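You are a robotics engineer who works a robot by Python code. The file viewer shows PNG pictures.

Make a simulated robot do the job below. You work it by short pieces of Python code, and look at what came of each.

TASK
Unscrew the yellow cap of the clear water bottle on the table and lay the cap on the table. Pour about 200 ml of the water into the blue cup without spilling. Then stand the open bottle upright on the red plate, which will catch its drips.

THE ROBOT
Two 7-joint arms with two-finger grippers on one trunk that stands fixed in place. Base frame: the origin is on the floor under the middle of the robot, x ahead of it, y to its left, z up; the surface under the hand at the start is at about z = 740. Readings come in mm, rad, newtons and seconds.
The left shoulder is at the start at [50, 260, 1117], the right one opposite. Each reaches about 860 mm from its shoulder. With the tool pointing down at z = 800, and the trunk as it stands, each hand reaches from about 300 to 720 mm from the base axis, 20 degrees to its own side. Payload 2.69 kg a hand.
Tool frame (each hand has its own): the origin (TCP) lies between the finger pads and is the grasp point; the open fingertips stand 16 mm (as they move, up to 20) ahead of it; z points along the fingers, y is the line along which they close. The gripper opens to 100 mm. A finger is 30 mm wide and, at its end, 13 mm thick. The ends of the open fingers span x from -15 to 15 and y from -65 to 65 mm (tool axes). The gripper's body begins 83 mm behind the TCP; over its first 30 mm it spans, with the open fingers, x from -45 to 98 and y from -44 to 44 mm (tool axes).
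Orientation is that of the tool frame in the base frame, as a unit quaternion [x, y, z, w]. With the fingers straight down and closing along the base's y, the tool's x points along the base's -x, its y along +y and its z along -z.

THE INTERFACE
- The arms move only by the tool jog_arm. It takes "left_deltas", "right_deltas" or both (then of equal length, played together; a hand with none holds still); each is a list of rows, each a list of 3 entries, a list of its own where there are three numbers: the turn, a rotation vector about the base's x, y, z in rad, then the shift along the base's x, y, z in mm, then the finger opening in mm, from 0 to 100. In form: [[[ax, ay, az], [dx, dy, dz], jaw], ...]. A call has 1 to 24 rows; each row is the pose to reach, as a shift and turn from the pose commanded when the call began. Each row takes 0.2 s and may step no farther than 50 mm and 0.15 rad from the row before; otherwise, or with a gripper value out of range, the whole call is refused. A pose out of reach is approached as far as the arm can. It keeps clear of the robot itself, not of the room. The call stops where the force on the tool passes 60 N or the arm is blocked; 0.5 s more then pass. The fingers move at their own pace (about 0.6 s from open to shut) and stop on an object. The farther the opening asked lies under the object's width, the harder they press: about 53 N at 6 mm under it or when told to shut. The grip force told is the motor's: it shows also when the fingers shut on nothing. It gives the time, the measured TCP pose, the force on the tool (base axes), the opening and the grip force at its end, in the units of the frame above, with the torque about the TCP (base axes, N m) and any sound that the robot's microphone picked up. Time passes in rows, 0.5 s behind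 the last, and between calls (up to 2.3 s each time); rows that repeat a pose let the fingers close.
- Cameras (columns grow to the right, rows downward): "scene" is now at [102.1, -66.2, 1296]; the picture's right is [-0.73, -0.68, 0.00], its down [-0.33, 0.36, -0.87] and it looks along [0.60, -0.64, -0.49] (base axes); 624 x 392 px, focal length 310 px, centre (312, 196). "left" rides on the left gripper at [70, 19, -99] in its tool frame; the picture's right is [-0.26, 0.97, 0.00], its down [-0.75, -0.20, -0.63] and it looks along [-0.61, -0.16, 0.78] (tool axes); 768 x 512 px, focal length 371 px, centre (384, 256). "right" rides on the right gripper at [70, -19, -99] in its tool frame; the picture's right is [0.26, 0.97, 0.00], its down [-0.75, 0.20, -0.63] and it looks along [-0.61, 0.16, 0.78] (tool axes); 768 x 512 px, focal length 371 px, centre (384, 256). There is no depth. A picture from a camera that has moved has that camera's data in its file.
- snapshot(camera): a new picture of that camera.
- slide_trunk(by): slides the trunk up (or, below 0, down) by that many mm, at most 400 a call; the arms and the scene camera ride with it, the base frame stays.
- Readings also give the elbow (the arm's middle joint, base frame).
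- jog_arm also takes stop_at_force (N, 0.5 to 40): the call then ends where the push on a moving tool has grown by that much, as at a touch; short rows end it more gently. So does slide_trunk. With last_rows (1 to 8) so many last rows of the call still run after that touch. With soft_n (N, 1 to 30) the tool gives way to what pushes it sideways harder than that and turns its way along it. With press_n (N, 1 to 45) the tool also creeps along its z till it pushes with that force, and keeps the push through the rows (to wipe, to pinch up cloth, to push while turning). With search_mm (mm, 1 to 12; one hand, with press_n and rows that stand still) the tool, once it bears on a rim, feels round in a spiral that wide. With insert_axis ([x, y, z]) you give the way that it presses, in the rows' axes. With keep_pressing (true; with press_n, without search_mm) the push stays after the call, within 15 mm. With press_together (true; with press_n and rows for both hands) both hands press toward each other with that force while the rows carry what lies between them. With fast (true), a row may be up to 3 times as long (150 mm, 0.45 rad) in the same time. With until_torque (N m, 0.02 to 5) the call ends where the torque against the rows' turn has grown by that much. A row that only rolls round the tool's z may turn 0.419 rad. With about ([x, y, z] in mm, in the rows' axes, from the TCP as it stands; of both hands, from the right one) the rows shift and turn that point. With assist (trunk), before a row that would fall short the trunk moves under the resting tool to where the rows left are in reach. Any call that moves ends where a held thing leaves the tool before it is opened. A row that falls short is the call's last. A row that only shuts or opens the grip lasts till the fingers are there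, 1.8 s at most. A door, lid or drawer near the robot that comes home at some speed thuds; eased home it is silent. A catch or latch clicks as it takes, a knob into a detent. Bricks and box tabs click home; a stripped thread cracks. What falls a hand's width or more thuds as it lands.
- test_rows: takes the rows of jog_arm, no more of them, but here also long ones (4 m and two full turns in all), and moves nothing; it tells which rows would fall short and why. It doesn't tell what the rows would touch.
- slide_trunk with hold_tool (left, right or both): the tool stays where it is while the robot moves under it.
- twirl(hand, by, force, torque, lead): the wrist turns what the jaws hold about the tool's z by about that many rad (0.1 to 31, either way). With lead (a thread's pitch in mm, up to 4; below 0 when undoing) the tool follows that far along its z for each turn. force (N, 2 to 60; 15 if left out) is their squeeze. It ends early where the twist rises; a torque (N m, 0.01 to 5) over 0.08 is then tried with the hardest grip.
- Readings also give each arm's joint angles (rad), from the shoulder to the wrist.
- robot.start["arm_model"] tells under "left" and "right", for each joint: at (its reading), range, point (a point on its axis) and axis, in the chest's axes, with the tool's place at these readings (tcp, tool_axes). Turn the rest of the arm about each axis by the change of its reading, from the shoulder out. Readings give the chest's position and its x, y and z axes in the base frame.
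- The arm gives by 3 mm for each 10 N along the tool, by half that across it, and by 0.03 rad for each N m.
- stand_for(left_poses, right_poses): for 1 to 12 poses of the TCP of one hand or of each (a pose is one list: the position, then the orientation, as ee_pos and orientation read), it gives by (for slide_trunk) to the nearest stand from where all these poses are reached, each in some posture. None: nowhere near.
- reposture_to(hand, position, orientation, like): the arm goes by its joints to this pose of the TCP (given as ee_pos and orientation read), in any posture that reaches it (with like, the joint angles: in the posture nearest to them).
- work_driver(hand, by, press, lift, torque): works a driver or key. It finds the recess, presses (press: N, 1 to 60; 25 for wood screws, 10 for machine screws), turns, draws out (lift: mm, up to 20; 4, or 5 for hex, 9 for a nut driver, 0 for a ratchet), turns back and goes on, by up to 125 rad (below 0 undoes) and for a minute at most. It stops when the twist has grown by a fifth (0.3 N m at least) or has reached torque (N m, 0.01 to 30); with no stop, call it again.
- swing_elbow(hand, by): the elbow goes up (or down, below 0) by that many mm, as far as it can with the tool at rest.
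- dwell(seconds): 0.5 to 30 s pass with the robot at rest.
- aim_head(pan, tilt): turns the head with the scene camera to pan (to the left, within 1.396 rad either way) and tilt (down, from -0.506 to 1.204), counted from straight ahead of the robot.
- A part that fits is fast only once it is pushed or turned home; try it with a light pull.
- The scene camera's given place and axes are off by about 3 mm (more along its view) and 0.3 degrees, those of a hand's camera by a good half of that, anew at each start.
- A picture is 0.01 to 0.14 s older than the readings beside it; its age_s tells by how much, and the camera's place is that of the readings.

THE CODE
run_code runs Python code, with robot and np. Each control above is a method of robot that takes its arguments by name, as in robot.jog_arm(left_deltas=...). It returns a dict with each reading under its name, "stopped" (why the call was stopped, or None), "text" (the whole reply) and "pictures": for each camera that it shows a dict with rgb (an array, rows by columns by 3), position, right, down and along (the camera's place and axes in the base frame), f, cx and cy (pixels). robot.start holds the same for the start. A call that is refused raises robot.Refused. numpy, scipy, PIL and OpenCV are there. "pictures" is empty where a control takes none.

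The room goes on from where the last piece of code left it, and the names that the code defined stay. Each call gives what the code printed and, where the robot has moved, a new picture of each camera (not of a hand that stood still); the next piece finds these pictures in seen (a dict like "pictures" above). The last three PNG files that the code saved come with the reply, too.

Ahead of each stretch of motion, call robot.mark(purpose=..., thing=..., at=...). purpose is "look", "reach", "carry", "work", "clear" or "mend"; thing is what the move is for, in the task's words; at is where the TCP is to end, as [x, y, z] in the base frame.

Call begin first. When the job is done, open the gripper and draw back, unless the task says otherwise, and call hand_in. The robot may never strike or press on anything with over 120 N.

Request:
begin()

```text
The code runs in /workdir/runs/start0.
time_s: 0.0
left_ee_pos: [374.9, -40.6, 1182.8]
left_orientation: [-0.001, 1.0, 0.0, 0.0]
left_ft_force: [-0.2, -0.6, -0.5]
left_moment: [-0.01, 0.02, 0.0]
left_gripper_width: 100.0
left_grip_force: 0.1
left_joint angles: [2.03, 0.044, -1.267, 1.419, -1.136, 1.929, -1.613]
left_elbow: [342.4, 252.9, 1268.9]
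right_ee_pos: [302.4, -416.1, 1185.9]
right_orientation: [0.0, 1.0, 0.001, 0.0]
right_ft_force: [-0.7, -0.3, 1.1]
right_moment: [0.0, 0.01, 0.03]
right_gripper_width: 100.2
right_grip_force: 0.1
right_joint angles: [0.187, 2.025, 0.419, 1.925, -0.894, 1.925, -2.606]
right_elbow: [40.2, -552.2, 1271.1]
trunk travel left (down, up): [-175.0, 148.0]
chest position: [-1.7, 0.1, 1117.1]
chest axes: [[1.0, 0.0004, 0.0], [-0.0004, 1.0, 0.0], [0.0, 0.0, 1.0]]
head pan, tilt: [-0.819, 0.51]
at 0 s; pictures: scene, right, left
```

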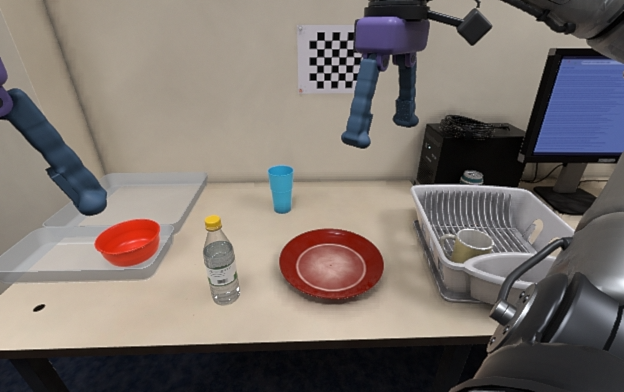

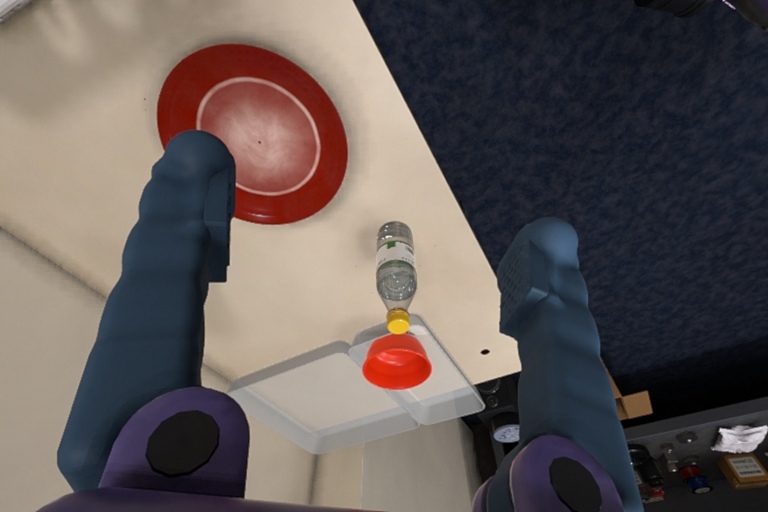

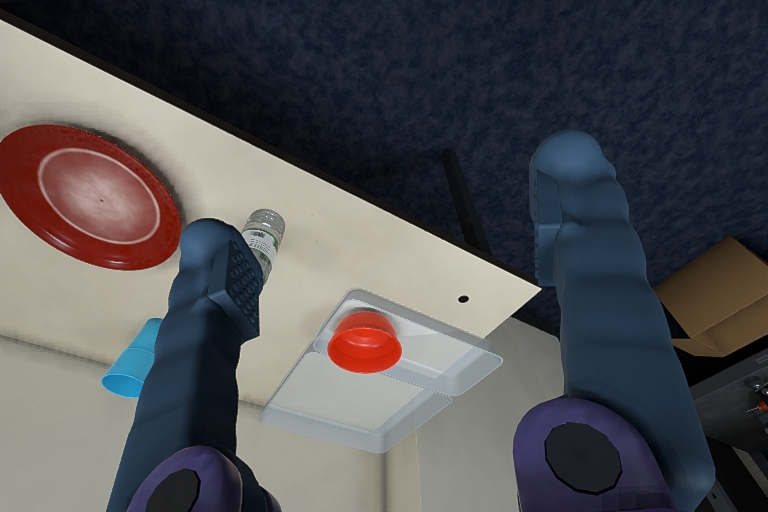

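```python
import numpy as np, cv2
from PIL import Image
S=robot.start
print(S.keys())
P=S['pictures']
for k,v in P.items():
    print(k,{a:(b if a!='rgb' else b.shape) for a,b in v.items()})
print(S['arm_model'])
def crop(p,box,s,name):
    im=Image.fromarray(p['rgb']).crop(box); im=im.resize((im.width*s,im.height*s),Image.BICUBIC); im.save(name)
crop(P['scene'],(170,140,400,320),5,'a.png')
crop(P['right'],(330,200,470,350),6,'b.png')
crop(P['left'],(0,100,320,420),3,'c.png')
```

```text
dict_keys(['stopped', 'text', 'time_s', 'left_ee_pos', 'left_orientation', 'left_ft_force', 'left_moment', 'left_gripper_width', 'left_grip_force', 'left_joint angles', 'left_elbow', 'right_ee_pos', 'right_orientation', 'right_ft_force', 'right_moment', 'right_gripper_width', 'right_grip_force', 'right_joint angles', 'right_elbow', 'trunk travel left (down, up)', 'chest position', 'chest axes', 'head pan, tilt', 'pictures', 'arm_model'])
scene {'position': array([ 102.1,  -66.2, 1296. ]), 'right': array([-0.7293, -0.6842,  0.    ]), 'down': array([-0.334 ,  0.356 , -0.8728]), 'along': array([ 0.5972, -0.6365, -0.4881]), 'f': 309.6, 'cx': 312.0, 'cy': 196.0, 'age_s': 0.098, 'rgb': (392, 624, 3)}
right {'position': array([ 233.4, -434.3, 1286.1]), 'right': array([-2.585e-01,  9.661e-01,  2.000e-04]), 'down': array([0.7509, 0.2009, 0.6291]), 'along': array([ 0.6076,  0.1628, -0.7774]), 'f': 370.8, 'cx': 384.0, 'cy': 256.0, 'age_s': 0.096, 'rgb': (512, 768, 3)}
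left {'position': array([ 304.5,  -21.2, 1282.7]), 'right': array([ 0.2546,  0.9671, -0.0016]), 'down': array([ 0.7514, -0.1968,  0.6298]), 'along': array([ 0.6087, -0.1615, -0.7767]), 'f': 370.8, 'cx': 384.0, 'cy': 256.0, 'age_s': 0.08, 'rgb': (512, 768, 3)}
{'left': {'at': [2.03052, 0.04346, -1.26659, 1.41878, -1.13569, 1.92859, -1.61303], 'range': [[-1.15192, 2.96706], [-0.40143, 2.56563], [-2.56563, 2.56563], [0.03491, 2.51327], [-2.86234, 2.86234], [-2.00713, 2.00713], [-3.00197, 3.00197]], 'point': [[50.0, 191.4, 0.0], [50.0, 260.0, 0.0], [138.6, 264.3, 43.9], [343.5, 255.3, 152.0], [365.7, 163.2, 195.8], [374.6, -40.4, 272.1], [374.6, -40.4, 217.1]], 'axis': [[0.0, -1.0, 0.0], [-0.4437, 0.0, 0.8962], [-0.8953, -0.0434, -0.4433], [0.435, -0.2992, -0.8493], [-0.041, 0.9356, -0.3506], [0.999, 0.0437, 0.0], [-0.0001, 0.0005, 1.0]], 'slides': [False, False, False, False, False, False, False], 'tcp': [374.7, -40.5, 67.1], 'tool_axes': [[-1.0, -0.0016, 0.0], [-0.0016, 1.0, -0.0005], [0.0001, -0.0005, -1.0]]}, 'right': {'at': [0.18692, 2.02423, 0.4187, 1.92527, -0.89413, 1.92457, -2.60595], 'range': [[-1.15192, 2.96706], [-0.40143, 2.56563], [-2.56563, 2.56563], [0.03491, 2.51327], [-2.86234, 2.86234], [-2.00713, 2.00713], [-3.00197, 3.00197]], 'point': [[50.0, -191.4, 0.0], [50.0, -260.0, 0.0], [41.9, -349.0, 42.6], [39.7, -553.1, 152.6], [126.5, -519.7, 199.9], [302.0, -415.4, 275.3], [302.0, -415.4, 220.3]], 'axis': [[0.0, -1.0, 0.0], [-0.9826, 0.0, -0.1858], [-0.0814, -0.8989, 0.4305], [-0.5521, 0.4003, 0.7314], [0.8065, 0.4791, 0.3466], [-0.5108, 0.8597, 0.0002], [-0.0001, 0.0002, -1.0]], 'slides': [False, False, False, False, False, False, False], 'tcp': [302.0, -415.4, 70.3], 'tool_axes': [[-1.0, -0.0004, 0.0001], [-0.0004, 1.0, 0.0002], [-0.0001, 0.0002, -1.0]]}}
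at 0 s; pictures: a.png, b.png, c.png
```

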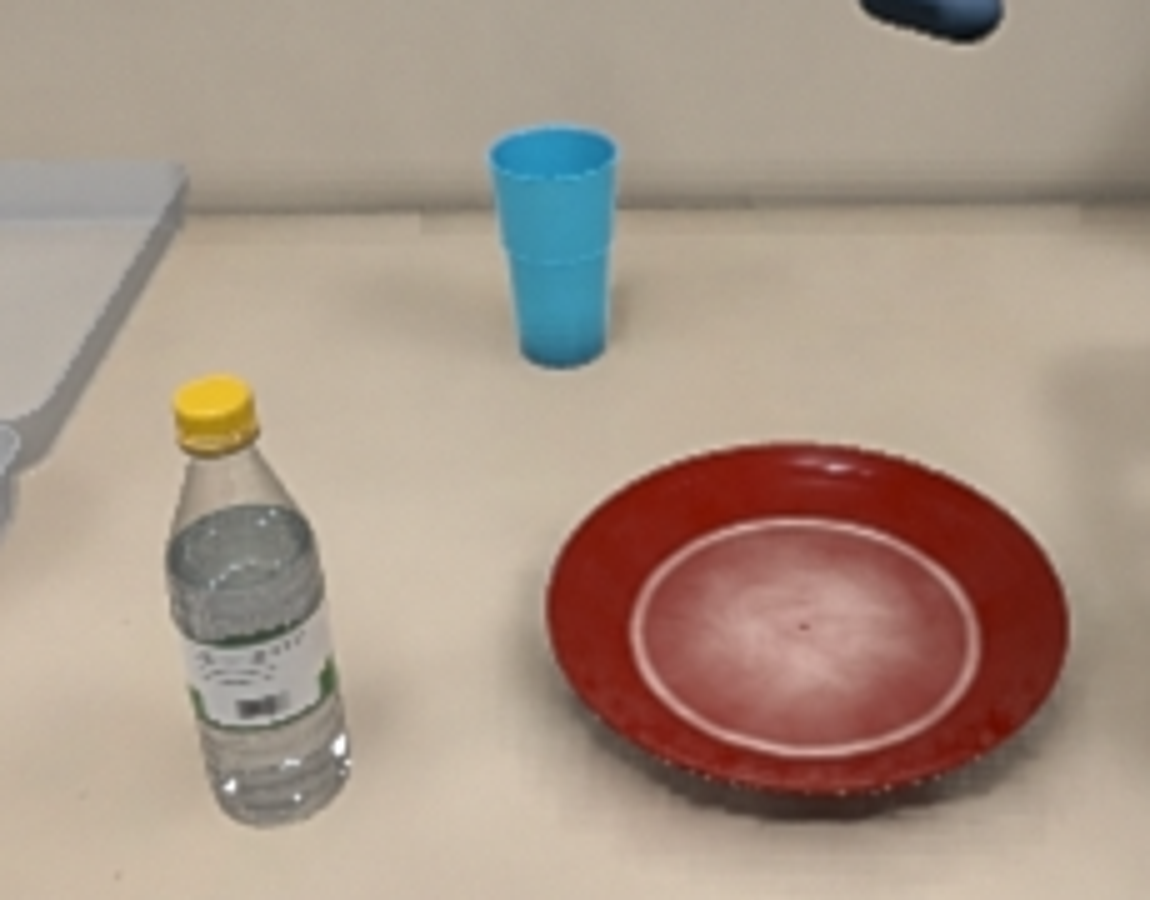

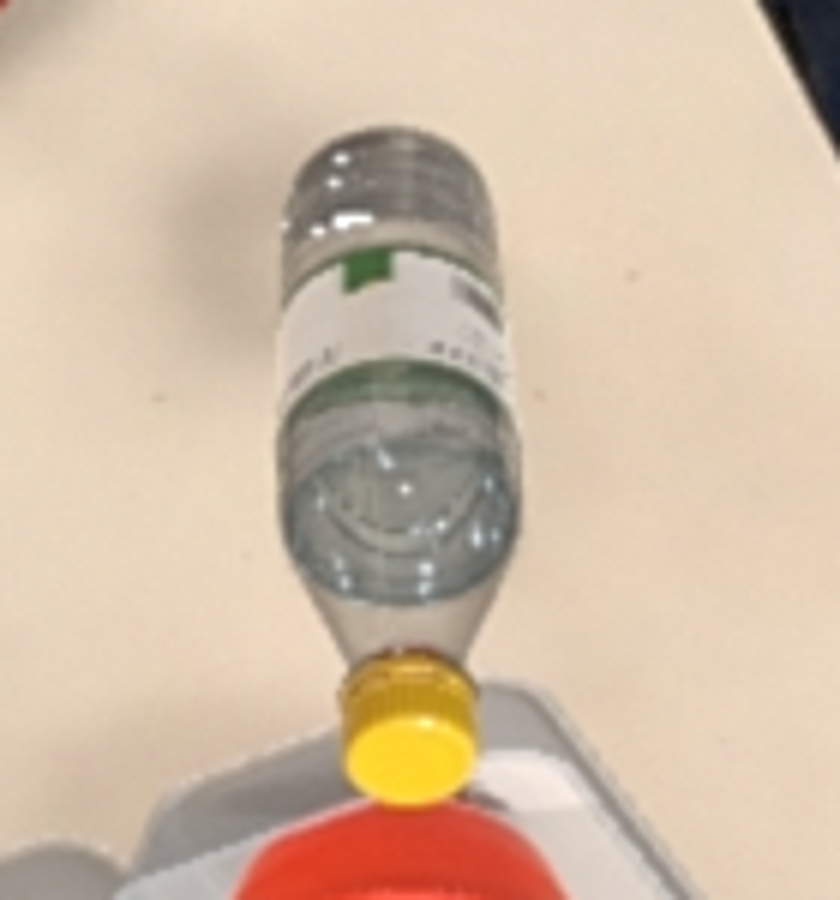

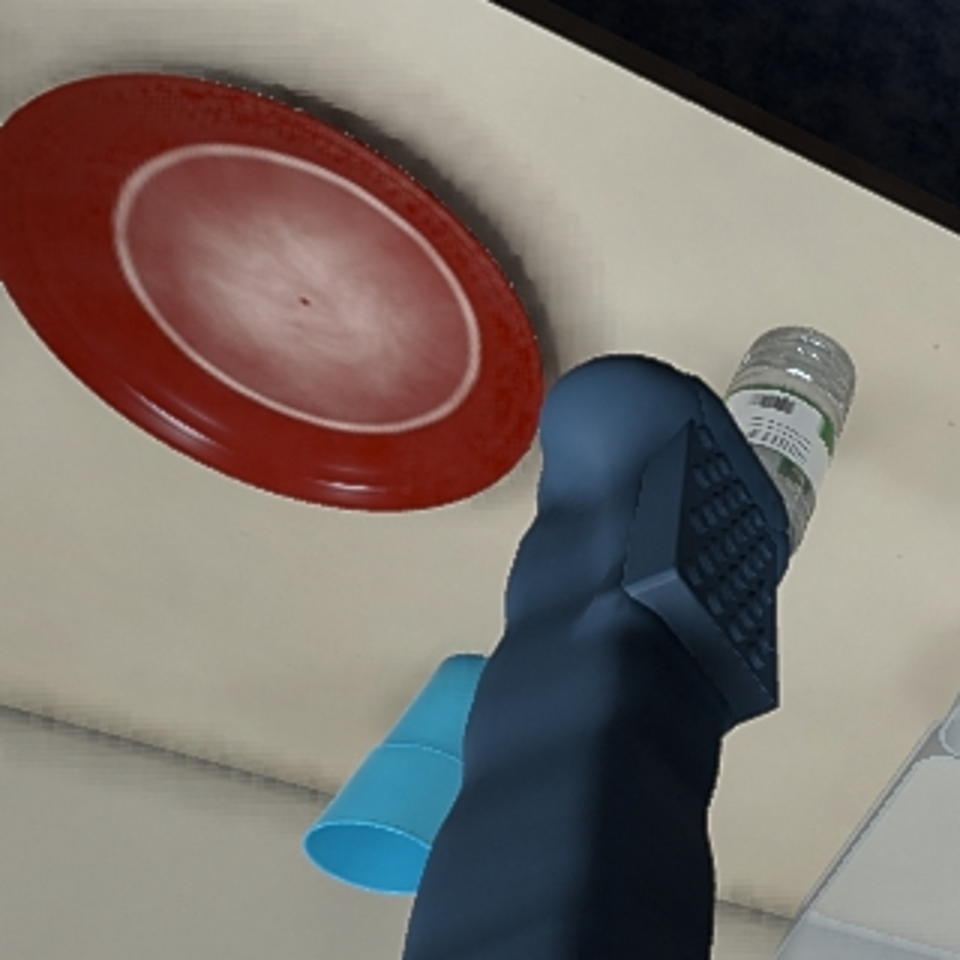

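```python
from scipy.spatial.transform import Rotation as R
from scipy.optimize import least_squares
def ray(p,u,v):
    d=p['along']+p['right']*(u-p['cx'])/p['f']+p['down']*(v-p['cy'])/p['f']
    return np.array(p['position'],float),d/np.linalg.norm(d)
def tri(*obs):
    A=np.zeros((3,3));b=np.zeros(3);rs=[]
    for p,u,v in obs:
        o,d=ray(p,u,v);M=np.eye(3)-np.outer(d,d);A+=M;b+=M@o;rs.append((o,M))
    x=np.linalg.solve(A,b)
    return x.round(1),[round(np.linalg.norm(M@(x-o)),1) for o,M in rs]
def onz(p,u,v,z):
    o,d=ray(p,u,v);return (o+d*(z-o[2])/d[2]).round(1)
def proj(p,X):
    d=np.array(X,float)-p['position'];z=d@p['along']
    return np.stack([p['cx']+p['f']*(d@p['right'])/z,p['cy']+p['f']*(d@p['down'])/z],-1)
sc,ri,le=P['scene'],P['right'],P['left']
print('cap top',tri((sc,212.8,219.6),(ri,398.3,326.7)))
print('plate ctr',tri((sc,170+804/5,140+626/5),(ri,259.5,142.3),(le,304/3,100+300/3)))
print('hole',tri((sc,39.5,307.8),(ri,485.5,352),(le,463.5,299.3)))
for z in (740,):
    print('cup base',onz(sc,170+563/5,140+345/5,z))
    print('bottle base',onz(sc,170+283/5,140+775/5,z))
    for uv in [(0,350),(300,342),(490,335),(210,183),(410,181)]: print(uv,onz(sc,*uv,z))
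    for uv in [(0,20),(541,290),(300,170)]: print(uv,onz(le,*uv,z))
    for uv in [(355,0),(520,370)]: print(uv,onz(ri,*uv,z))
    print('bowl',onz(sc,130,255,z),'rack',onz(sc,445,300,z),onz(sc,415,222,z),'tray',onz(sc,150,278,z),onz(sc,173,240,z),onz(sc,0,283,z))
crop(sc,(255,155,310,220),14,'a.png')
crop(sc,(190,205,255,310),10,'b.png')
crop(le,(90,305,180,410),9,'c.png')
```

```text
cap top (array([ 612.3, -312.3,  947.1]), [np.float64(2.1), np.float64(2.1)])
plate ctr (array([ 493.1, -559. ,  739.8]), [np.float64(4.1), np.float64(1.7), np.float64(3.3)])
hole (array([893.7,  -1.3, 729.8]), [np.float64(2.5), np.float64(1.1), np.float64(2.1)])
cup base [ 793.4 -655.9  740. ]
bottle base [ 603.3 -308.2  740. ]
(0, 350) [805.1  72.5 740. ]
(300, 342) [ 391.3 -339.4  740. ]
(490, 335) [ 119.8 -615.9  740. ]
(210, 183) [1150.8 -590.9  740. ]
(410, 181) [  579.2 -1151.6   740. ]
(0, 20) [ 243.  -500.2  740. ]
(541, 290) [896.8 152.2 740. ]
(300, 170) [ 526.2 -218.3  740. ]
(355, 0) [ 282.7 -457.5  740. ]
(520, 370) [928.9 107.1 740. ]
bowl [ 919.6 -207.6  740. ] rack [ 224.3 -643.2  740. ] [ 425.5 -892.4  740. ] tray [ 790.3 -208.6  740. ] [ 898.8 -319.4  740. ] [1040.9   49.8  740. ]
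at 0 s; pictures: a.png, b.png, c.png
```

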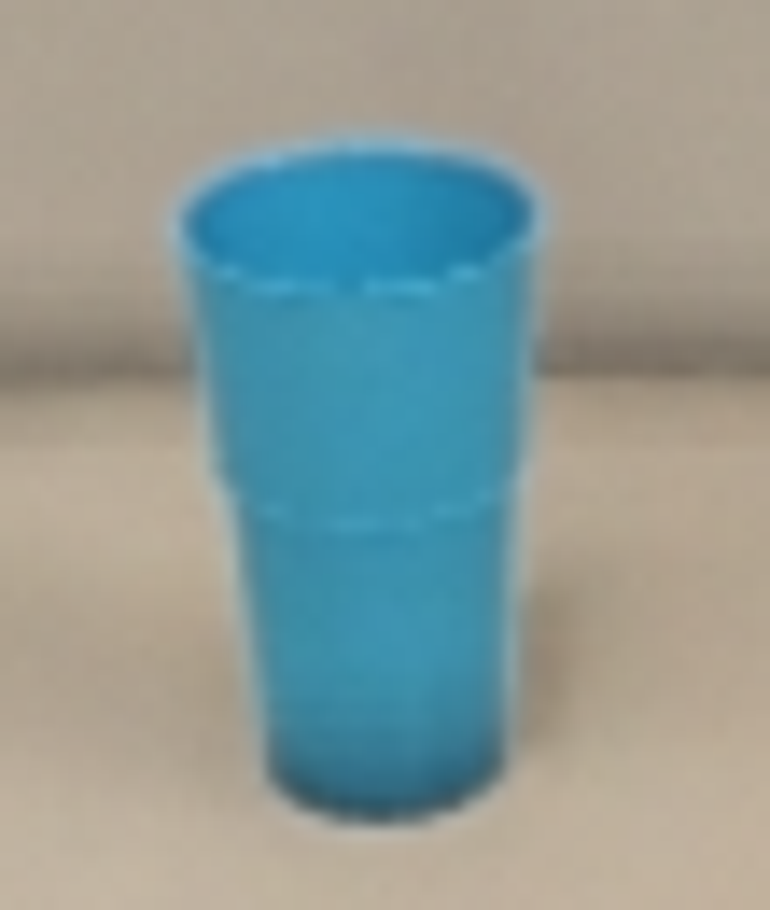

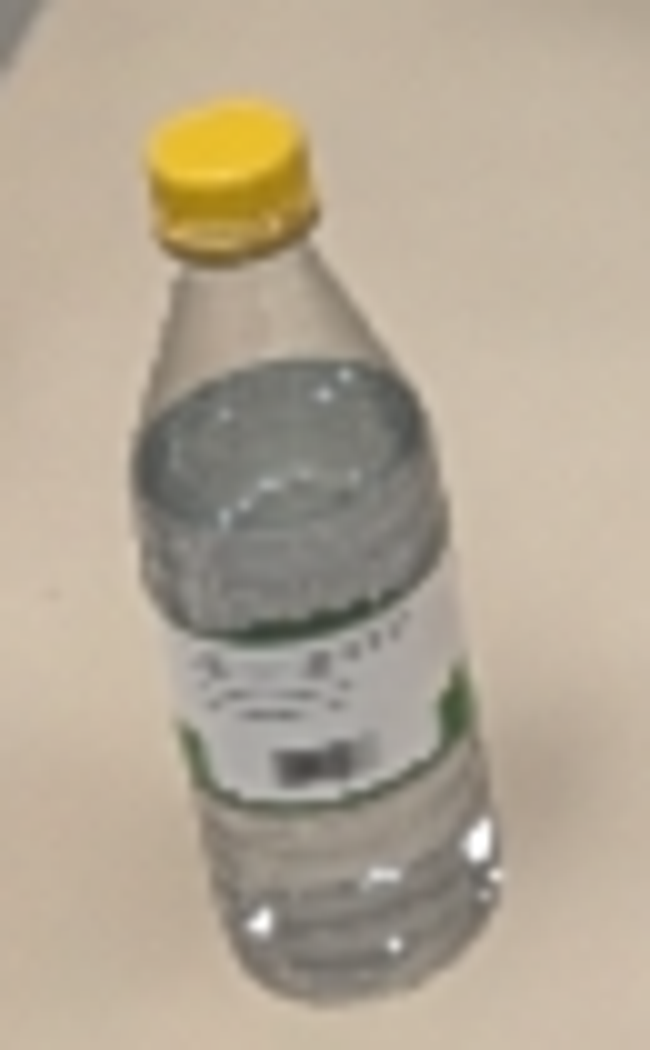

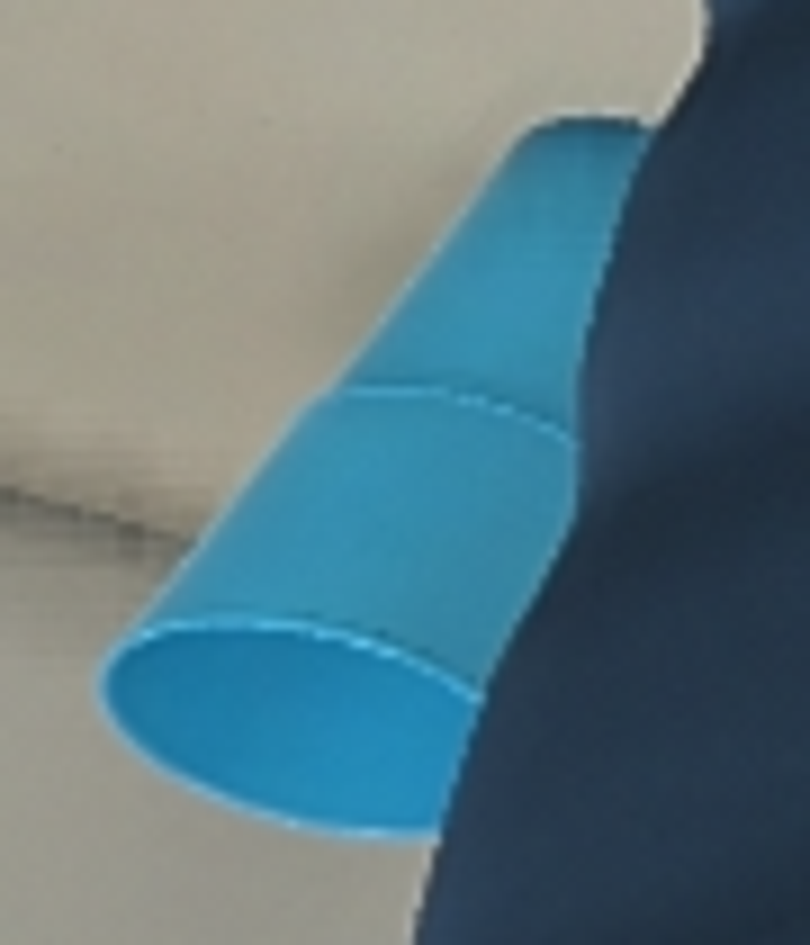

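```python
def fitcirc(obs,x0,fixz=None):
    # obs: list of (pic, pts)
    th=np.linspace(0,2*np.pi,1440)
    def res(x):
        z=x[2] if fixz is None else fixz
        C=np.stack([x[0]+x[3]*np.cos(th),x[1]+x[3]*np.sin(th),z+0*th],1)
        r=[]
        for p,pts in obs:
            q=proj(p,C)
            for a in pts:
                d=np.linalg.norm(q-a,axis=1);i=d.argmin()
                t=q[(i+1)%1439]-q[i-1];t/=np.linalg.norm(t)
                r.append(t[0]*(a-q[i])[1]-t[1]*(a-q[i])[0])
        return np.array(r)
    s=least_squares(res,x0,diff_step=1e-4)
    return s.x.round(1),np.sqrt(np.mean(s.fun**2)).round(2)
def cp(pts,box,s): return np.array(pts,float)/s+np.array(box[:2])
rim_s=cp([(178,225),(230,170),(360,140),(480,158),(545,210),(480,270),(360,292),(240,277)],(255,155),14)
rim_l=cp([(99,685),(140,634),(240,620),(360,640),(470,693),(150,765),(260,817),(380,836)],(90,305),9)
print('cup rim',fitcirc([(sc,rim_s),(le,rim_l)],[795,-660,880,40]))
base_s=cp([(267,775),(310,810),(385,823),(460,808),(505,770)],(255,155),14)
base_l=cp([(530,128),(580,117),(640,122)],(90,305),9)
print('cup base',fitcirc([(sc,base_s),(le,base_l)],[795,-660,740,27]))
# plate
ps=cp([(547,610),(600,510),(700,458),(800,443),(950,478),(1040,550),(1069,630),(1020,730),(840,795),(680,765),(580,690)],(170,140),5)
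pl=cp([(60,85),(150,73),(300,110),(450,215),(530,330),(480,485),(380,512),(200,470),(60,370)],(0,100),3)
pr=np.array([(157,110),(180,62),(230,43),(290,60),(335,105),(347,155),(325,205),(272,224)],float)
print('plate rim',fitcirc([(sc,ps),(le,pl),(ri,pr)],[493,-559,765,125]))
ws=cp([(635,635),(690,548),(800,520),(920,560),(975,640),(920,728),(820,752),(690,720)],(170,140),5)
wl=cp([(120,230),(150,167),(220,148),(350,195),(450,285),(476,360),(440,418),(370,430),(250,392),(150,305)],(0,100),3)
print('plate ring',fitcirc([(sc,ws),(le,wl)],[493,-559,745,80]))
cs=cp([(147,160),(180,115),(240,98),(295,115),(300,145),(260,180),(190,192)],(190,205),10)
cr=cp([(346,762),(370,728),(410,718),(455,730),(475,760),(455,793),(410,806),(365,793)],(330,200),6)
print('cap',fitcirc([(sc,cs),(ri,cr)],[612,-312,947,15]))
ws_=cp([(137,470),(170,405),(240,368),(330,358),(400,380),(425,420)],(190,205),10)
wr=cp([(282,510),(310,570),(400,604),(480,580),(518,520)],(330,200),6)
print('water',fitcirc([(sc,ws_),(ri,wr)],[612,-312,890,30]))
ls=cp([(170,625),(230,645),(320,640),(400,605),(445,560)],(190,205),10)
lr=cp([(285,415),(330,375),(400,358),(460,370),(505,405)],(330,200),6)
print('label top',fitcirc([(sc,ls),(ri,lr)],[612,-312,840,30]))
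ls=cp([(195,775),(240,805),(310,808),(400,785),(470,730)],(190,205),10)
lr=cp([(285,300),(330,262),(400,246),(450,255),(497,290)],(330,200),6)
ll=cp([(730,398),(770,385),(810,398),(835,425)],(0,100),3)
print('label bot',fitcirc([(sc,ls),(ri,lr),(le,ll)],[612,-312,800,30]))
```

```text
cup rim (array([ 811.3, -678.8,  878.4,   44.1]), np.float64(1.29))
cup base (array([ 835.9, -696.4,  714.1,   42.6]), np.float64(0.63))
plate rim (array([ 491.6, -558.8,  765.7,  134.4]), np.float64(1.64))
plate ring (array([ 491.6, -557.6,  744.1,   88.7]), np.float64(1.63))
cap (array([ 614.6, -311.6,  947.2,   15.5]), np.float64(0.94))
water (array([ 612.2, -312.3,  869.2,   30.4]), np.float64(0.38))
label top (array([ 614.8, -311.9,  838.4,   31.8]), np.float64(0.69))
label bot (array([ 610.7, -312.9,  795.8,   32.5]), np.float64(0.76))
at 0 s; pictures: none, as the robot has not moved
```

```python
AM=S['arm_model']
def fk(hand,q,cz=1117.1,full=False):
    m=AM[hand];Rm=np.eye(3);t=np.zeros(3);pts=[]
    for i in range(7):
        p=np.array(m['point'][i]);a=np.array(m['axis'][i]);a=a/np.linalg.norm(a)
        pts.append(Rm@p+t)
        Ri=R.from_rotvec(a*(q[i]-m['at'][i])).as_matrix()
        t=Rm@(p-Ri@p)+t;Rm=Rm@Ri
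    off=np.array([0,0,cz]);T=Rm@np.array(m['tcp'])+t+off
    Ro=R.from_matrix(Rm@np.array(m['tool_axes']).T)
    return (T,Ro,np.array(pts)+off) if full else (T,Ro)
def ik(hand,pos,rot,q0,cz=1117.1,w=0.5):
    rg=np.array(AM[hand]['range']);q0=np.clip(q0,rg[:,0]+1e-3,rg[:,1]-1e-3)
    def f(q):
        T,Ro=fk(hand,q,cz);return np.r_[T-pos,200*(Ro*rot.inv()).as_rotvec(),w*(q-q0)]
    s=least_squares(f,q0,bounds=(rg[:,0],rg[:,1]));return s.x,np.linalg.norm(s.fun[:6])
def side(yaw,pitch,camup):
    y,p=np.radians([yaw,pitch]);z=np.array([np.cos(y)*np.cos(p),np.sin(y)*np.cos(p),-np.sin(p)])
    up=np.array([np.cos(y)*np.sin(p),np.sin(y)*np.sin(p),np.cos(p)]);x=up if camup else -up
    return R.from_matrix(np.stack([x,np.cross(z,x),z],1))
def top(xyaw):
    y=np.radians(xyaw);x=np.array([np.cos(y),np.sin(y),0]);z=np.array([0,0,-1.])
    return R.from_matrix(np.stack([x,np.cross(z,x),z],1))
def pose(p,r): return list(map(float,p))+list(map(float,r.as_quat()))
B=np.array([613,-312.])
np.set_printoptions(suppress=True,precision=3,linewidth=160)
for cz in (1017,967):
  for cu,pi_ in ((False,30),(False,25),(True,10)):
    q,e=ik('left',np.r_[B,815],side(-45,pi_,cu),np.array(AM['left']['at']),cz);print('L',cz,cu,pi_,q,round(e,1),fk('left',q,cz,True)[2][3])
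  for xy in (180,135,90,0,-90):
    q,e=ik('right',np.r_[B,938],top(xy),np.array(AM['right']['at']),cz);print('R',cz,xy,q,round(e,1),fk('right',q,cz,True)[2][3])
print(robot.stand_for(left_poses=[pose(np.r_[B,815],side(-45,28,False))],right_poses=[pose(np.r_[B,938],top(180))]))
for c in ('scene','left','right'):
    r=robot.snapshot(camera=c);P[c+'2']=r['pictures'][c];print({a:b for a,b in P[c+'2'].items() if a!='rgb'})
print('rack',[onz(sc,*uv,860) for uv in [(412,187),(443,266),(466,262),(520,255),(530,190)]])
```

```text
L 1017 False 30 [ 1.339 -0.401 -1.571  0.749 -2.432  0.527 -2.376] 13.6 [337.991 112.7   948.944]
L 1017 False 25 [ 1.306 -0.401 -1.571  0.749 -2.609  0.473 -2.243] 8.4 [335.588 112.7   939.474]
L 1017 True 10 [ 1.014 -0.401 -1.106  0.745 -2.862  0.269  0.482] 23.4 [306.721 114.637 867.895]
R 1017 180 [-1.131  2.566  1.125  1.073 -1.159  1.582 -2.725] 0.0 [ 312.98  -424.604 1131.228]
R 1017 135 [-1.131  2.566  1.125  1.072 -1.16   1.582 -1.94 ] 0.0 [ 313.007 -424.601 1131.171]
R 1017 90 [-1.131  2.566  1.126  1.072 -1.16   1.583 -1.154] 0.0 [ 313.02  -424.6   1131.143]
R 1017 0 [-0.781  2.566  0.162  1.231 -2.862 -1.165 -3.002] 190.7 [ 259.98  -437.034 1201.032]
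R 1017 -90 [-0.604  2.566  0.328  1.971 -1.925  0.503 -3.002] 164.7 [ 224.716 -434.348 1236.949]
L 967 False 30 [ 1.451 -0.401 -1.571  0.775 -2.308  0.582 -2.401] 10.1 [343.791 112.7   931.537]
L 967 False 25 [ 1.418 -0.401 -1.571  0.781 -2.472  0.532 -2.281] 4.1 [342.478 112.7   921.976]
L 967 True 10 [ 1.129 -0.401 -1.163  0.792 -2.862  0.379  0.624] 18.6 [321.527 114.197 847.489]
R 967 180 [-1.152  2.566  1.329  1.01  -1.272  1.74  -2.724] 3.0 [ 314.439 -423.447 1079.511]
R 967 135 [-1.152  2.566  1.329  1.01  -1.272  1.74  -1.938] 3.0 [ 314.439 -423.447 1079.511]
R 967 90 [-1.152  2.566  1.329  1.009 -1.272  1.74  -1.153] 3.1 [ 314.439 -423.447 1079.51 ]
R 967 0 [-0.726  2.566  0.172  1.178 -2.862 -1.266 -3.002] 189.6 [ 249.729 -436.872 1162.257]
R 967 -90 [-0.526  2.566  0.366  1.982 -1.858  0.573 -3.002] 179.2 [ 206.951 -433.736 1200.415]
{'stopped': None, 'text': 'by: None', 'by': None, 'pictures': {}}
{'position': array([ 102.1,  -66.2, 1296. ]), 'right': array([-0.729, -0.684,  0.   ]), 'down': array([-0.334,  0.356, -0.873]), 'along': array([ 0.597, -0.636, -0.488]), 'f': 309.6, 'cx': 312.0, 'cy': 196.0, 'age_s': 0.098}
{'position': array([ 304.5,  -21.2, 1282.7]), 'right': array([ 0.255,  0.967, -0.002]), 'down': array([ 0.751, -0.197,  0.63 ]), 'along': array([ 0.609, -0.162, -0.777]), 'f': 370.8, 'cx': 384.0, 'cy': 256.0, 'age_s': 0.08}
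{'position': array([ 233.4, -434.3, 1286.1]), 'right': array([-0.259,  0.966,  0.   ]), 'down': array([0.751, 0.201, 0.629]), 'along': array([ 0.608,  0.163, -0.777]), 'f': 370.8, 'cx': 384.0, 'cy': 256.0, 'age_s': 0.096}
rack [array([ 452. , -883.9,  860. ]), array([ 237.6, -604. ,  860. ]), array([ 207.7, -648.9,  860. ]), array([ 131.1, -751.3,  860. ]), array([  185.5, -1107.3,   860. ])]
at 0 s; pictures: scene
```

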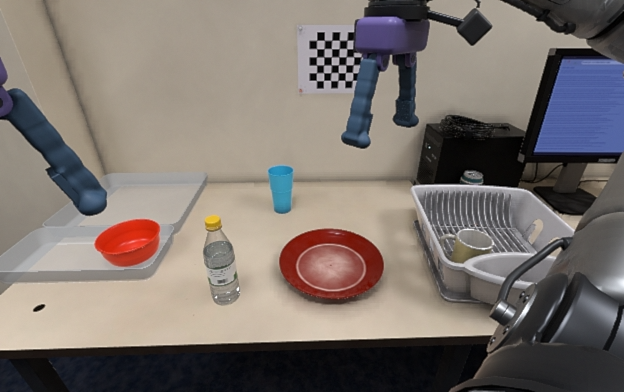

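```python
for cz in (1017,960):
  for pi_ in (0,10,20,25,30):
    out=[]
    for yaw in (-45,-50,-55,-60,-65,-70,-75,-80):
        best=min((ik('left',np.r_[B,825],side(yaw,pi_,False),np.array(q0),cz,w=0.05) for q0 in ([1.3,-.3,-1.5,.7,-2.4,.5,-2.3],[1.3,-.3,-1.5,.7,.7,-.5,.8])),key=lambda a:a[1])
        out.append((yaw,round(best[1],1),round(best[0][1],2),round(best[0][3],2)))
    print(cz,pi_,[tuple(map(float,o)) for o in out])
for cu,pi_ in ((False,25),(False,20),(True,10),(True,0)):
  for yaw in (-50,-58,-65,-72):
    print(cu,pi_,yaw,robot.stand_for(left_poses=[pose(np.r_[B,825],side(yaw,pi_,cu))])['by'])
print(robot.stand_for(right_poses=[pose(np.r_[B,938],top(180))])['by'])
```

```text
1017 0 [(-45.0, 3.4, -0.4, 0.7), (-50.0, 0.0, -0.4, 0.65), (-55.0, 0.0, -0.4, 0.62), (-60.0, 0.0, -0.4, 0.56), (-65.0, 2.4, -0.4, 0.49), (-70.0, 7.5, -0.4, 0.45), (-75.0, 14.1, -0.4, 0.42), (-80.0, 21.8, -0.4, 0.39)]
1017 10 [(-45.0, 0.0, -0.4, 0.74), (-50.0, 0.0, -0.4, 0.73), (-55.0, 0.0, -0.38, 0.7), (-60.0, 0.0, -0.37, 0.65), (-65.0, 0.0, -0.39, 0.56), (-70.0, 2.6, -0.4, 0.48), (-75.0, 9.2, -0.4, 0.44), (-80.0, 17.1, -0.4, 0.41)]
1017 20 [(-45.0, 3.3, -0.4, 0.75), (-50.0, 0.0, -0.4, 0.72), (-55.0, 0.0, -0.39, 0.69), (-60.0, 0.0, -0.39, 0.64), (-65.0, 0.1, -0.4, 0.56), (-70.0, 4.5, -0.4, 0.51), (-75.0, 10.6, -0.4, 0.47), (-80.0, 17.8, -0.4, 0.44)]
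1017 25 [(-45.0, 7.3, -0.4, 0.76), (-50.0, 3.6, -0.4, 0.71), (-55.0, 1.7, -0.4, 0.67), (-60.0, 1.9, -0.4, 0.62), (-65.0, 4.1, -0.4, 0.57), (-70.0, 8.1, -0.4, 0.53), (-75.0, 13.6, -0.4, 0.49), (-80.0, 20.3, -0.4, 0.46)]
1017 30 [(-45.0, 12.7, -0.4, 0.76), (-50.0, 9.3, -0.4, 0.72), (-55.0, 7.6, -0.4, 0.67), (-60.0, 7.7, -0.4, 0.63), (-65.0, 9.6, -0.4, 0.59), (-70.0, 13.1, -0.4, 0.55), (-75.0, 18.0, -0.4, 0.51), (-80.0, 24.1, -0.4, 0.48)]
960 0 [(-45.0, 0.0, -0.4, 0.81), (-50.0, 0.0, -0.4, 0.81), (-55.0, 0.0, -0.39, 0.78), (-60.0, 0.0, -0.34, 0.73), (-65.0, 0.0, -0.34, 0.66), (-70.0, 0.0, -0.37, 0.55), (-75.0, 3.0, -0.4, 0.44), (-80.0, 11.2, -0.4, 0.41)]
960 10 [(-45.0, 0.0, -0.38, 0.85), (-50.0, 0.0, -0.36, 0.84), (-55.0, 0.0, -0.33, 0.82), (-60.0, 0.0, -0.32, 0.77), (-65.0, 0.0, -0.35, 0.7), (-70.0, 0.0, -0.38, 0.6), (-75.0, 0.4, -0.4, 0.46), (-80.0, 8.5, -0.4, 0.42)]
960 20 [(-45.0, 0.0, -0.39, 0.81), (-50.0, 0.0, -0.37, 0.8), (-55.0, 0.0, -0.35, 0.78), (-60.0, 0.0, -0.36, 0.73), (-65.0, 0.0, -0.39, 0.66), (-70.0, 0.0, -0.4, 0.56), (-75.0, 4.2, -0.4, 0.49), (-80.0, 11.5, -0.4, 0.45)]
960 25 [(-45.0, 3.2, -0.4, 0.79), (-50.0, 0.0, -0.4, 0.75), (-55.0, 0.0, -0.39, 0.72), (-60.0, 0.0, -0.4, 0.68), (-65.0, 0.0, -0.4, 0.61), (-70.0, 2.9, -0.4, 0.55), (-75.0, 8.4, -0.4, 0.5), (-80.0, 15.1, -0.4, 0.47)]
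960 30 [(-45.0, 9.4, -0.4, 0.78), (-50.0, 5.8, -0.4, 0.74), (-55.0, 3.9, -0.4, 0.69), (-60.0, 3.8, -0.4, 0.65), (-65.0, 5.6, -0.4, 0.6), (-70.0, 9.0, -0.4, 0.56), (-75.0, 13.8, -0.4, 0.52), (-80.0, 19.9, -0.4, 0.49)]
False 25 -50 None
False 25 -58 None
False 25 -65 None
False 25 -72 None
False 20 -50 None
False 20 -58 None
False 20 -65 None
False 20 -72 None
True 10 -50 None
True 10 -58 None
True 10 -65 None
True 10 -72 None
True 0 -50 None
True 0 -58 None
True 0 -65 None
True 0 -72 None
0.0
at 0 s; pictures: scene
```

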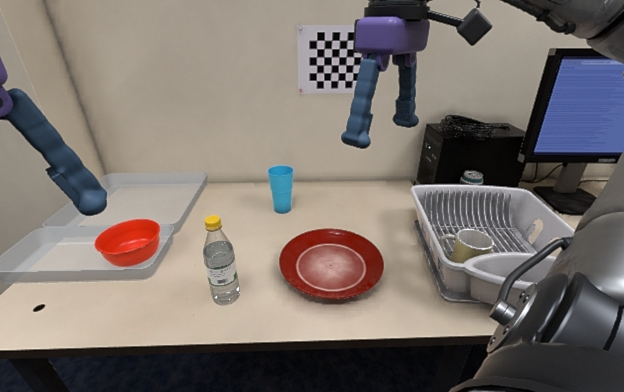

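```python
for cu,pi_,yaw in ((False,20,-55),(True,10,-55),(True,5,-62)):
    u=np.array([np.cos(np.radians(-45)),np.sin(np.radians(-45))])
    print(cu,pi_,yaw,[(d,robot.stand_for(left_poses=[pose(np.r_[B-u*d,825],side(yaw,pi_,cu))])['by']) for d in (10,20,30,45,60,80,110,150)])
def cur(hand,r): return np.array(r[hand+'_ee_pos'],float),R.from_quat(r[hand+'_orientation'])
def row(p0,r0,p,r,jaw): return [list(map(float,(r*r0.inv()).as_rotvec())),list(map(float,np.array(p)-p0)),float(jaw)]
p0,r0=cur('left',S)
t=robot.test_rows(left_deltas=[row(p0,r0,[540,-200,900],side(-55,20,False),100),row(p0,r0,np.r_[B,825],side(-55,20,False),100)])
print(t)
```

```text
False 20 -55 [(10, -100.0), (20, -100.0), (30, -100.0), (45, -100.0), (60, -100.0), (80, -100.0), (110, -100.0), (150, 0.0)]
True 10 -55 [(10, -100.0), (20, -100.0), (30, -100.0), (45, -100.0), (60, -100.0), (80, -100.0), (110, -100.0), (150, 0.0)]
True 5 -62 [(10, None), (20, -100.0), (30, -100.0), (45, -100.0), (60, -100.0), (80, -100.0), (110, -100.0), (150, -100.0)]
{'stopped': None, 'text': 'left hand would fall short: row 2 (row 2: joint 2 at its end (1 is at the shoulder); short by 18.0 mm and 0.0 rad; the last pose is in reach with the trunk moved by -100.0 mm; with assist the robot looks for a place from which the rows are in reach)', 'left hand would fall short': 'row 2 (row 2: joint 2 at its end (1 is at the shoulder); short by 18.0 mm and 0.0 rad; the last pose is in reach with the trunk moved by -100.0 mm; with assist the robot looks for a place from which the rows are in reach)', 'pictures': {}}
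at 0 s; pictures: scene
```

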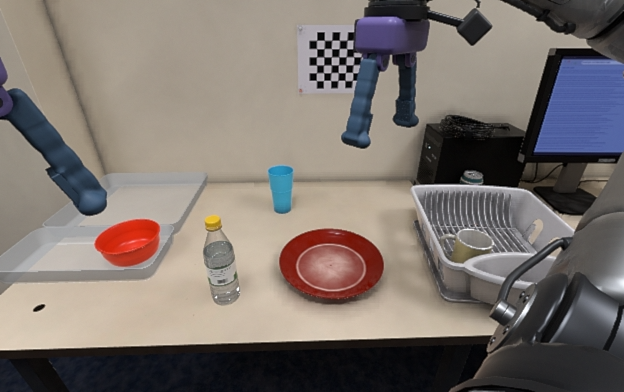

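```python
rng=np.random.default_rng(0)
def best_margin(hand,pos,rot,cz,n=14,q0=None):
    rg=np.array(AM[hand]['range']);out=[]
    for k in range(n):
        qq=rg[:,0]+(rg[:,1]-rg[:,0])*rng.uniform(.1,.9,7)
        q,e=ik(hand,pos,rot,qq,cz,w=0.02)
        if e<0.5: out.append((np.min(np.minimum(q-rg[:,0],rg[:,1]-q)),q))
    out.sort(key=lambda a:-a[0]);return out
for cz in (1000,967):
    for nm,p,r in (('cap',np.r_[B,938],top(30)),('above cap',np.r_[B,1010],top(30)),('side',np.r_[B,805],side(-15,8,True)),('plate',[492,-558,812],side(-45,8,True)),
        ('pour',[690,-737,905],R.from_rotvec(-np.radians(86)*side(-60,0,True).apply([0,0,1]))*side(-60,8,True))):
        o=best_margin('right',np.array(p,float),r,cz)
        print(cz,nm,len(o))
        for m,q in o[:2]: print('   ',round(m,2),q,fk('right',q,cz,True)[2][3].round())
```

```text
1000 cap 11
    0.3 [ 1.918  0.595 -1.772  1.046 -1.321  1.712 -0.085] [ 319. -429. 1093.]
    0.25 [ 1.869  0.601 -1.671  1.046 -1.393  1.754 -0.076] [ 321. -430. 1081.]
1000 above cap 8
    0.16 [ 2.255  0.391 -2.409  0.882 -0.773  1.621 -0.286] [ 300. -374. 1184.]
    0.13 [ 1.974  0.519 -1.662  0.882 -1.367  1.877 -0.145] [ 323. -406. 1115.]
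1000 side 8
    0.58 [ 1.122  0.944 -1.542  1.931 -0.29  -1.264 -1.387] [ 239. -515.  909.]
    0.58 [ 1.269  0.938 -1.724  1.931 -0.257 -1.289 -1.297] [ 251. -514.  934.]
1000 plate 11
    0.46 [ 0.347  1.375 -0.763  2.049 -0.267 -1.389 -1.324] [  90. -581.  932.]
    0.46 [ 1.372  1.423 -1.887  2.049 -0.192 -1.429 -1.148] [ 115. -584.  981.]
1000 pour 9
    0.48 [ 1.14   0.395  0.338  0.514  1.573  0.685 -0.121] [ 332. -393.  891.]
    0.48 [ 1.161  0.352  0.511  0.514  1.387  0.637 -0.114] [ 338. -383.  894.]
967 cap 10
    0.36 [ 2.107  0.518 -2.089  0.982 -1.065  1.646 -0.162] [ 309. -408. 1109.]
    0.18 [ 1.896  0.57  -1.618  0.982 -1.412  1.829 -0.098] [ 324. -421. 1058.]
967 above cap 8
    0.09 [ 2.037  0.46  -1.71   0.771 -1.326  1.918 -0.2  ] [ 323. -389. 1101.]
    0.06 [ 2.018  0.462 -1.658  0.771  1.773 -1.936  2.946] [ 325. -389. 1097.]
967 side 9
    0.53 [ 0.446  0.651 -0.554  1.979 -0.366 -1.099 -2.068] [ 181. -452.  732.]
    0.53 [ 0.956  0.942 -1.247  1.979 -0.257 -1.246 -1.584] [ 225. -516.  851.]
967 plate 11
    0.42 [-0.072  0.966  0.005  2.097 -0.344 -1.267 -1.858] [  56. -532.  779.]
    0.42 [ 0.192  1.376 -0.503  2.097 -0.21  -1.386 -1.431] [  81. -582.  898.]
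967 pour 11
    0.49 [ 1.186  0.62  -0.488  0.573  2.372  0.907 -0.106] [ 311. -444.  880.]
    0.11 [ 1.188  0.346  0.504  0.572 -1.659 -0.642  2.895] [ 342. -381.  869.]
at 0 s; pictures: none, as the robot has not moved
```

```python
robot.mark(purpose="reach",thing="water bottle",at=[613,-312,825])
r=robot.slide_trunk(by=-135);print(r['text'])
last=r
```

```text
time_s: 2.3
left_ee_pos: [375.0, -40.9, 1049.7]
left_orientation: [-0.001, 1.0, 0.0, 0.0]
left_ft_force: [-0.3, 0.1, 0.4]
left_moment: [0.0, 0.0, -0.03]
left_gripper_width: 100.0
left_grip_force: 0.1
left_joint angles: [2.03, 0.042, -1.264, 1.417, -1.136, 1.93, -1.613]
left_elbow: [344.8, 255.6, 1133.6]
right_ee_pos: [302.3, -415.2, 1053.0]
right_orientation: [0.0, 1.0, 0.001, 0.0]
right_ft_force: [0.1, -0.6, -0.7]
right_moment: [0.0, 0.01, -0.01]
right_gripper_width: 100.2
right_grip_force: 0.0
right_joint angles: [0.185, 2.026, 0.422, 1.922, -0.892, 1.927, -2.606]
right_elbow: [38.8, -552.0, 1135.2]
trunk travel left (down, up): [-40.0, 283.0]
chest position: [-1.2, 0.6, 982.6]
chest axes: [[1.0, 0.0, 0.0], [0.0, 1.0, 0.0], [0.0, 0.0, 1.0]]
head pan, tilt: [-0.819, 0.51]
at 2 s; pictures: scene, right, left
```

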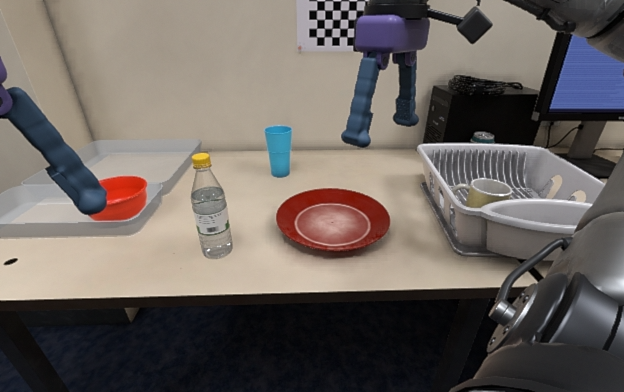

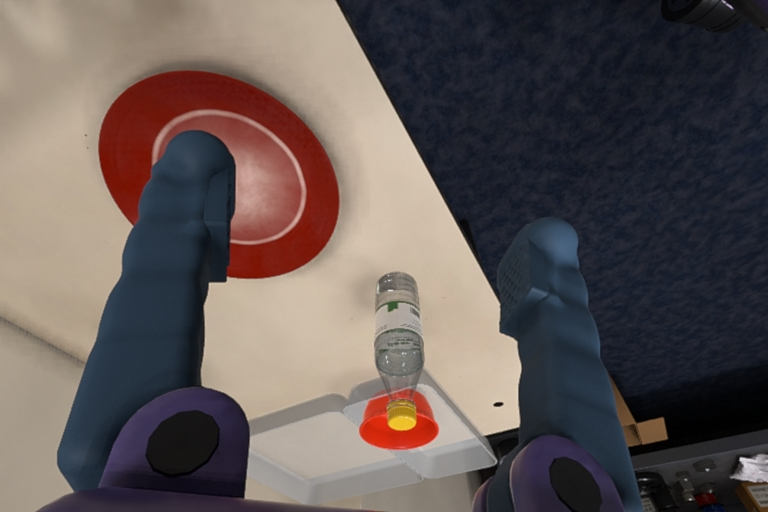

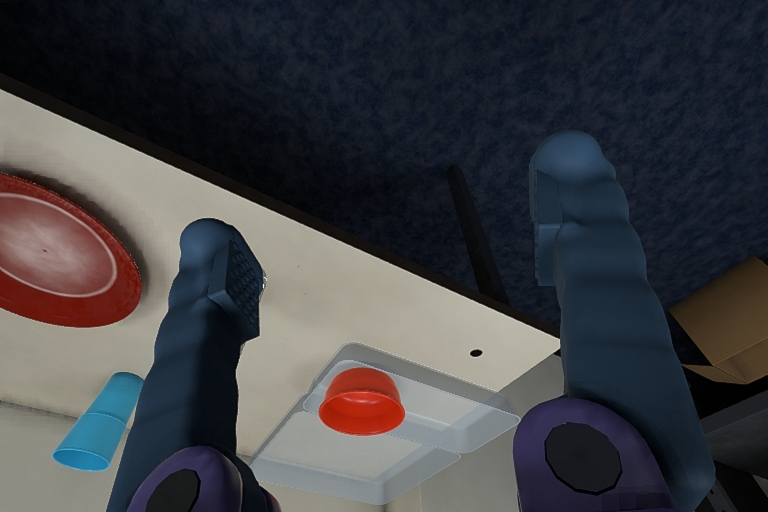

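```python
P1=dict(seen)
crop(P1['left'],(40,360,160,480),8,'a.png')
crop(P1['right'],(360,260,440,440),6,'b.png')
crop(P1['scene'],(180,115,305,270),7,'c.png')
pl,rl=cur('left',last);pr_,rr=cur('right',last)
t=robot.test_rows(left_deltas=[row(pl,rl,[564,-242,856],side(-56,20,False),100),row(pl,rl,np.r_[B,825],side(-56,20,False),100),row(pl,rl,np.r_[B+[8,-12],825],side(-56,20,False),100)]);print(t['text'])
def roll(rot,yaw,deg): return R.from_rotvec(np.radians(deg)*side(yaw,0,True).apply([0,0,1]))*rot
for name,tail in (('left',[([640,-560,860],side(-45,8,True)),([690,-737,880],roll(side(-60,8,True),-60,-45)),([690,-737,905],roll(side(-60,8,True),-60,-88))]),
                  ('right',[([700,-450,860],side(-5,8,True)),([790,-530,880],roll(side(2,8,True),2,45)),([790,-530,905],roll(side(2,8,True),2,88))])):
    seq=[([480,-360,1030],top(100)),(np.r_[B,1000],top(30)),(np.r_[B,938],top(30)),(np.r_[B,985],top(30)),([590,-420,960],top(10)),([590,-420,755],top(0)),([540,-380,860],side(-15,55,True)),([510,-290,820],side(-15,8,True)),(np.r_[B,805],side(-15,8,True))]+tail
    t=robot.test_rows(right_deltas=[row(pr_,rr,p,q,60) for p,q in seq]);print(name,t['text'])
```

```text
left hand would fall short: row 3 (row 3: joint 2 at its end (1 is at the shoulder); short by 6.0 mm and 0.0 rad; no clear posture reaches the last pose from here; with assist the robot looks for a place from which the rows are in reach)
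left right hand would fall short: row 2, 3, 4, 7, 8, 9, 10, 11, 12 (row 2: joint 1, 2 at its end (1 is at the shoulder); short by 21.0 mm and 0.175 rad; another posture of the arm reaches the last pose; with assist the robot looks for a place from which the rows are in reach)
right right hand would fall short: row 2, 3, 4, 7, 8, 9, 10, 11, 12 (row 2: joint 1, 2 at its end (1 is at the shoulder); short by 21.0 mm and 0.175 rad; another posture of the arm reaches the last pose; with assist the robot looks for a place from which the rows are in reach)
at 2 s; pictures: scene, a.png, b.png, c.png
```

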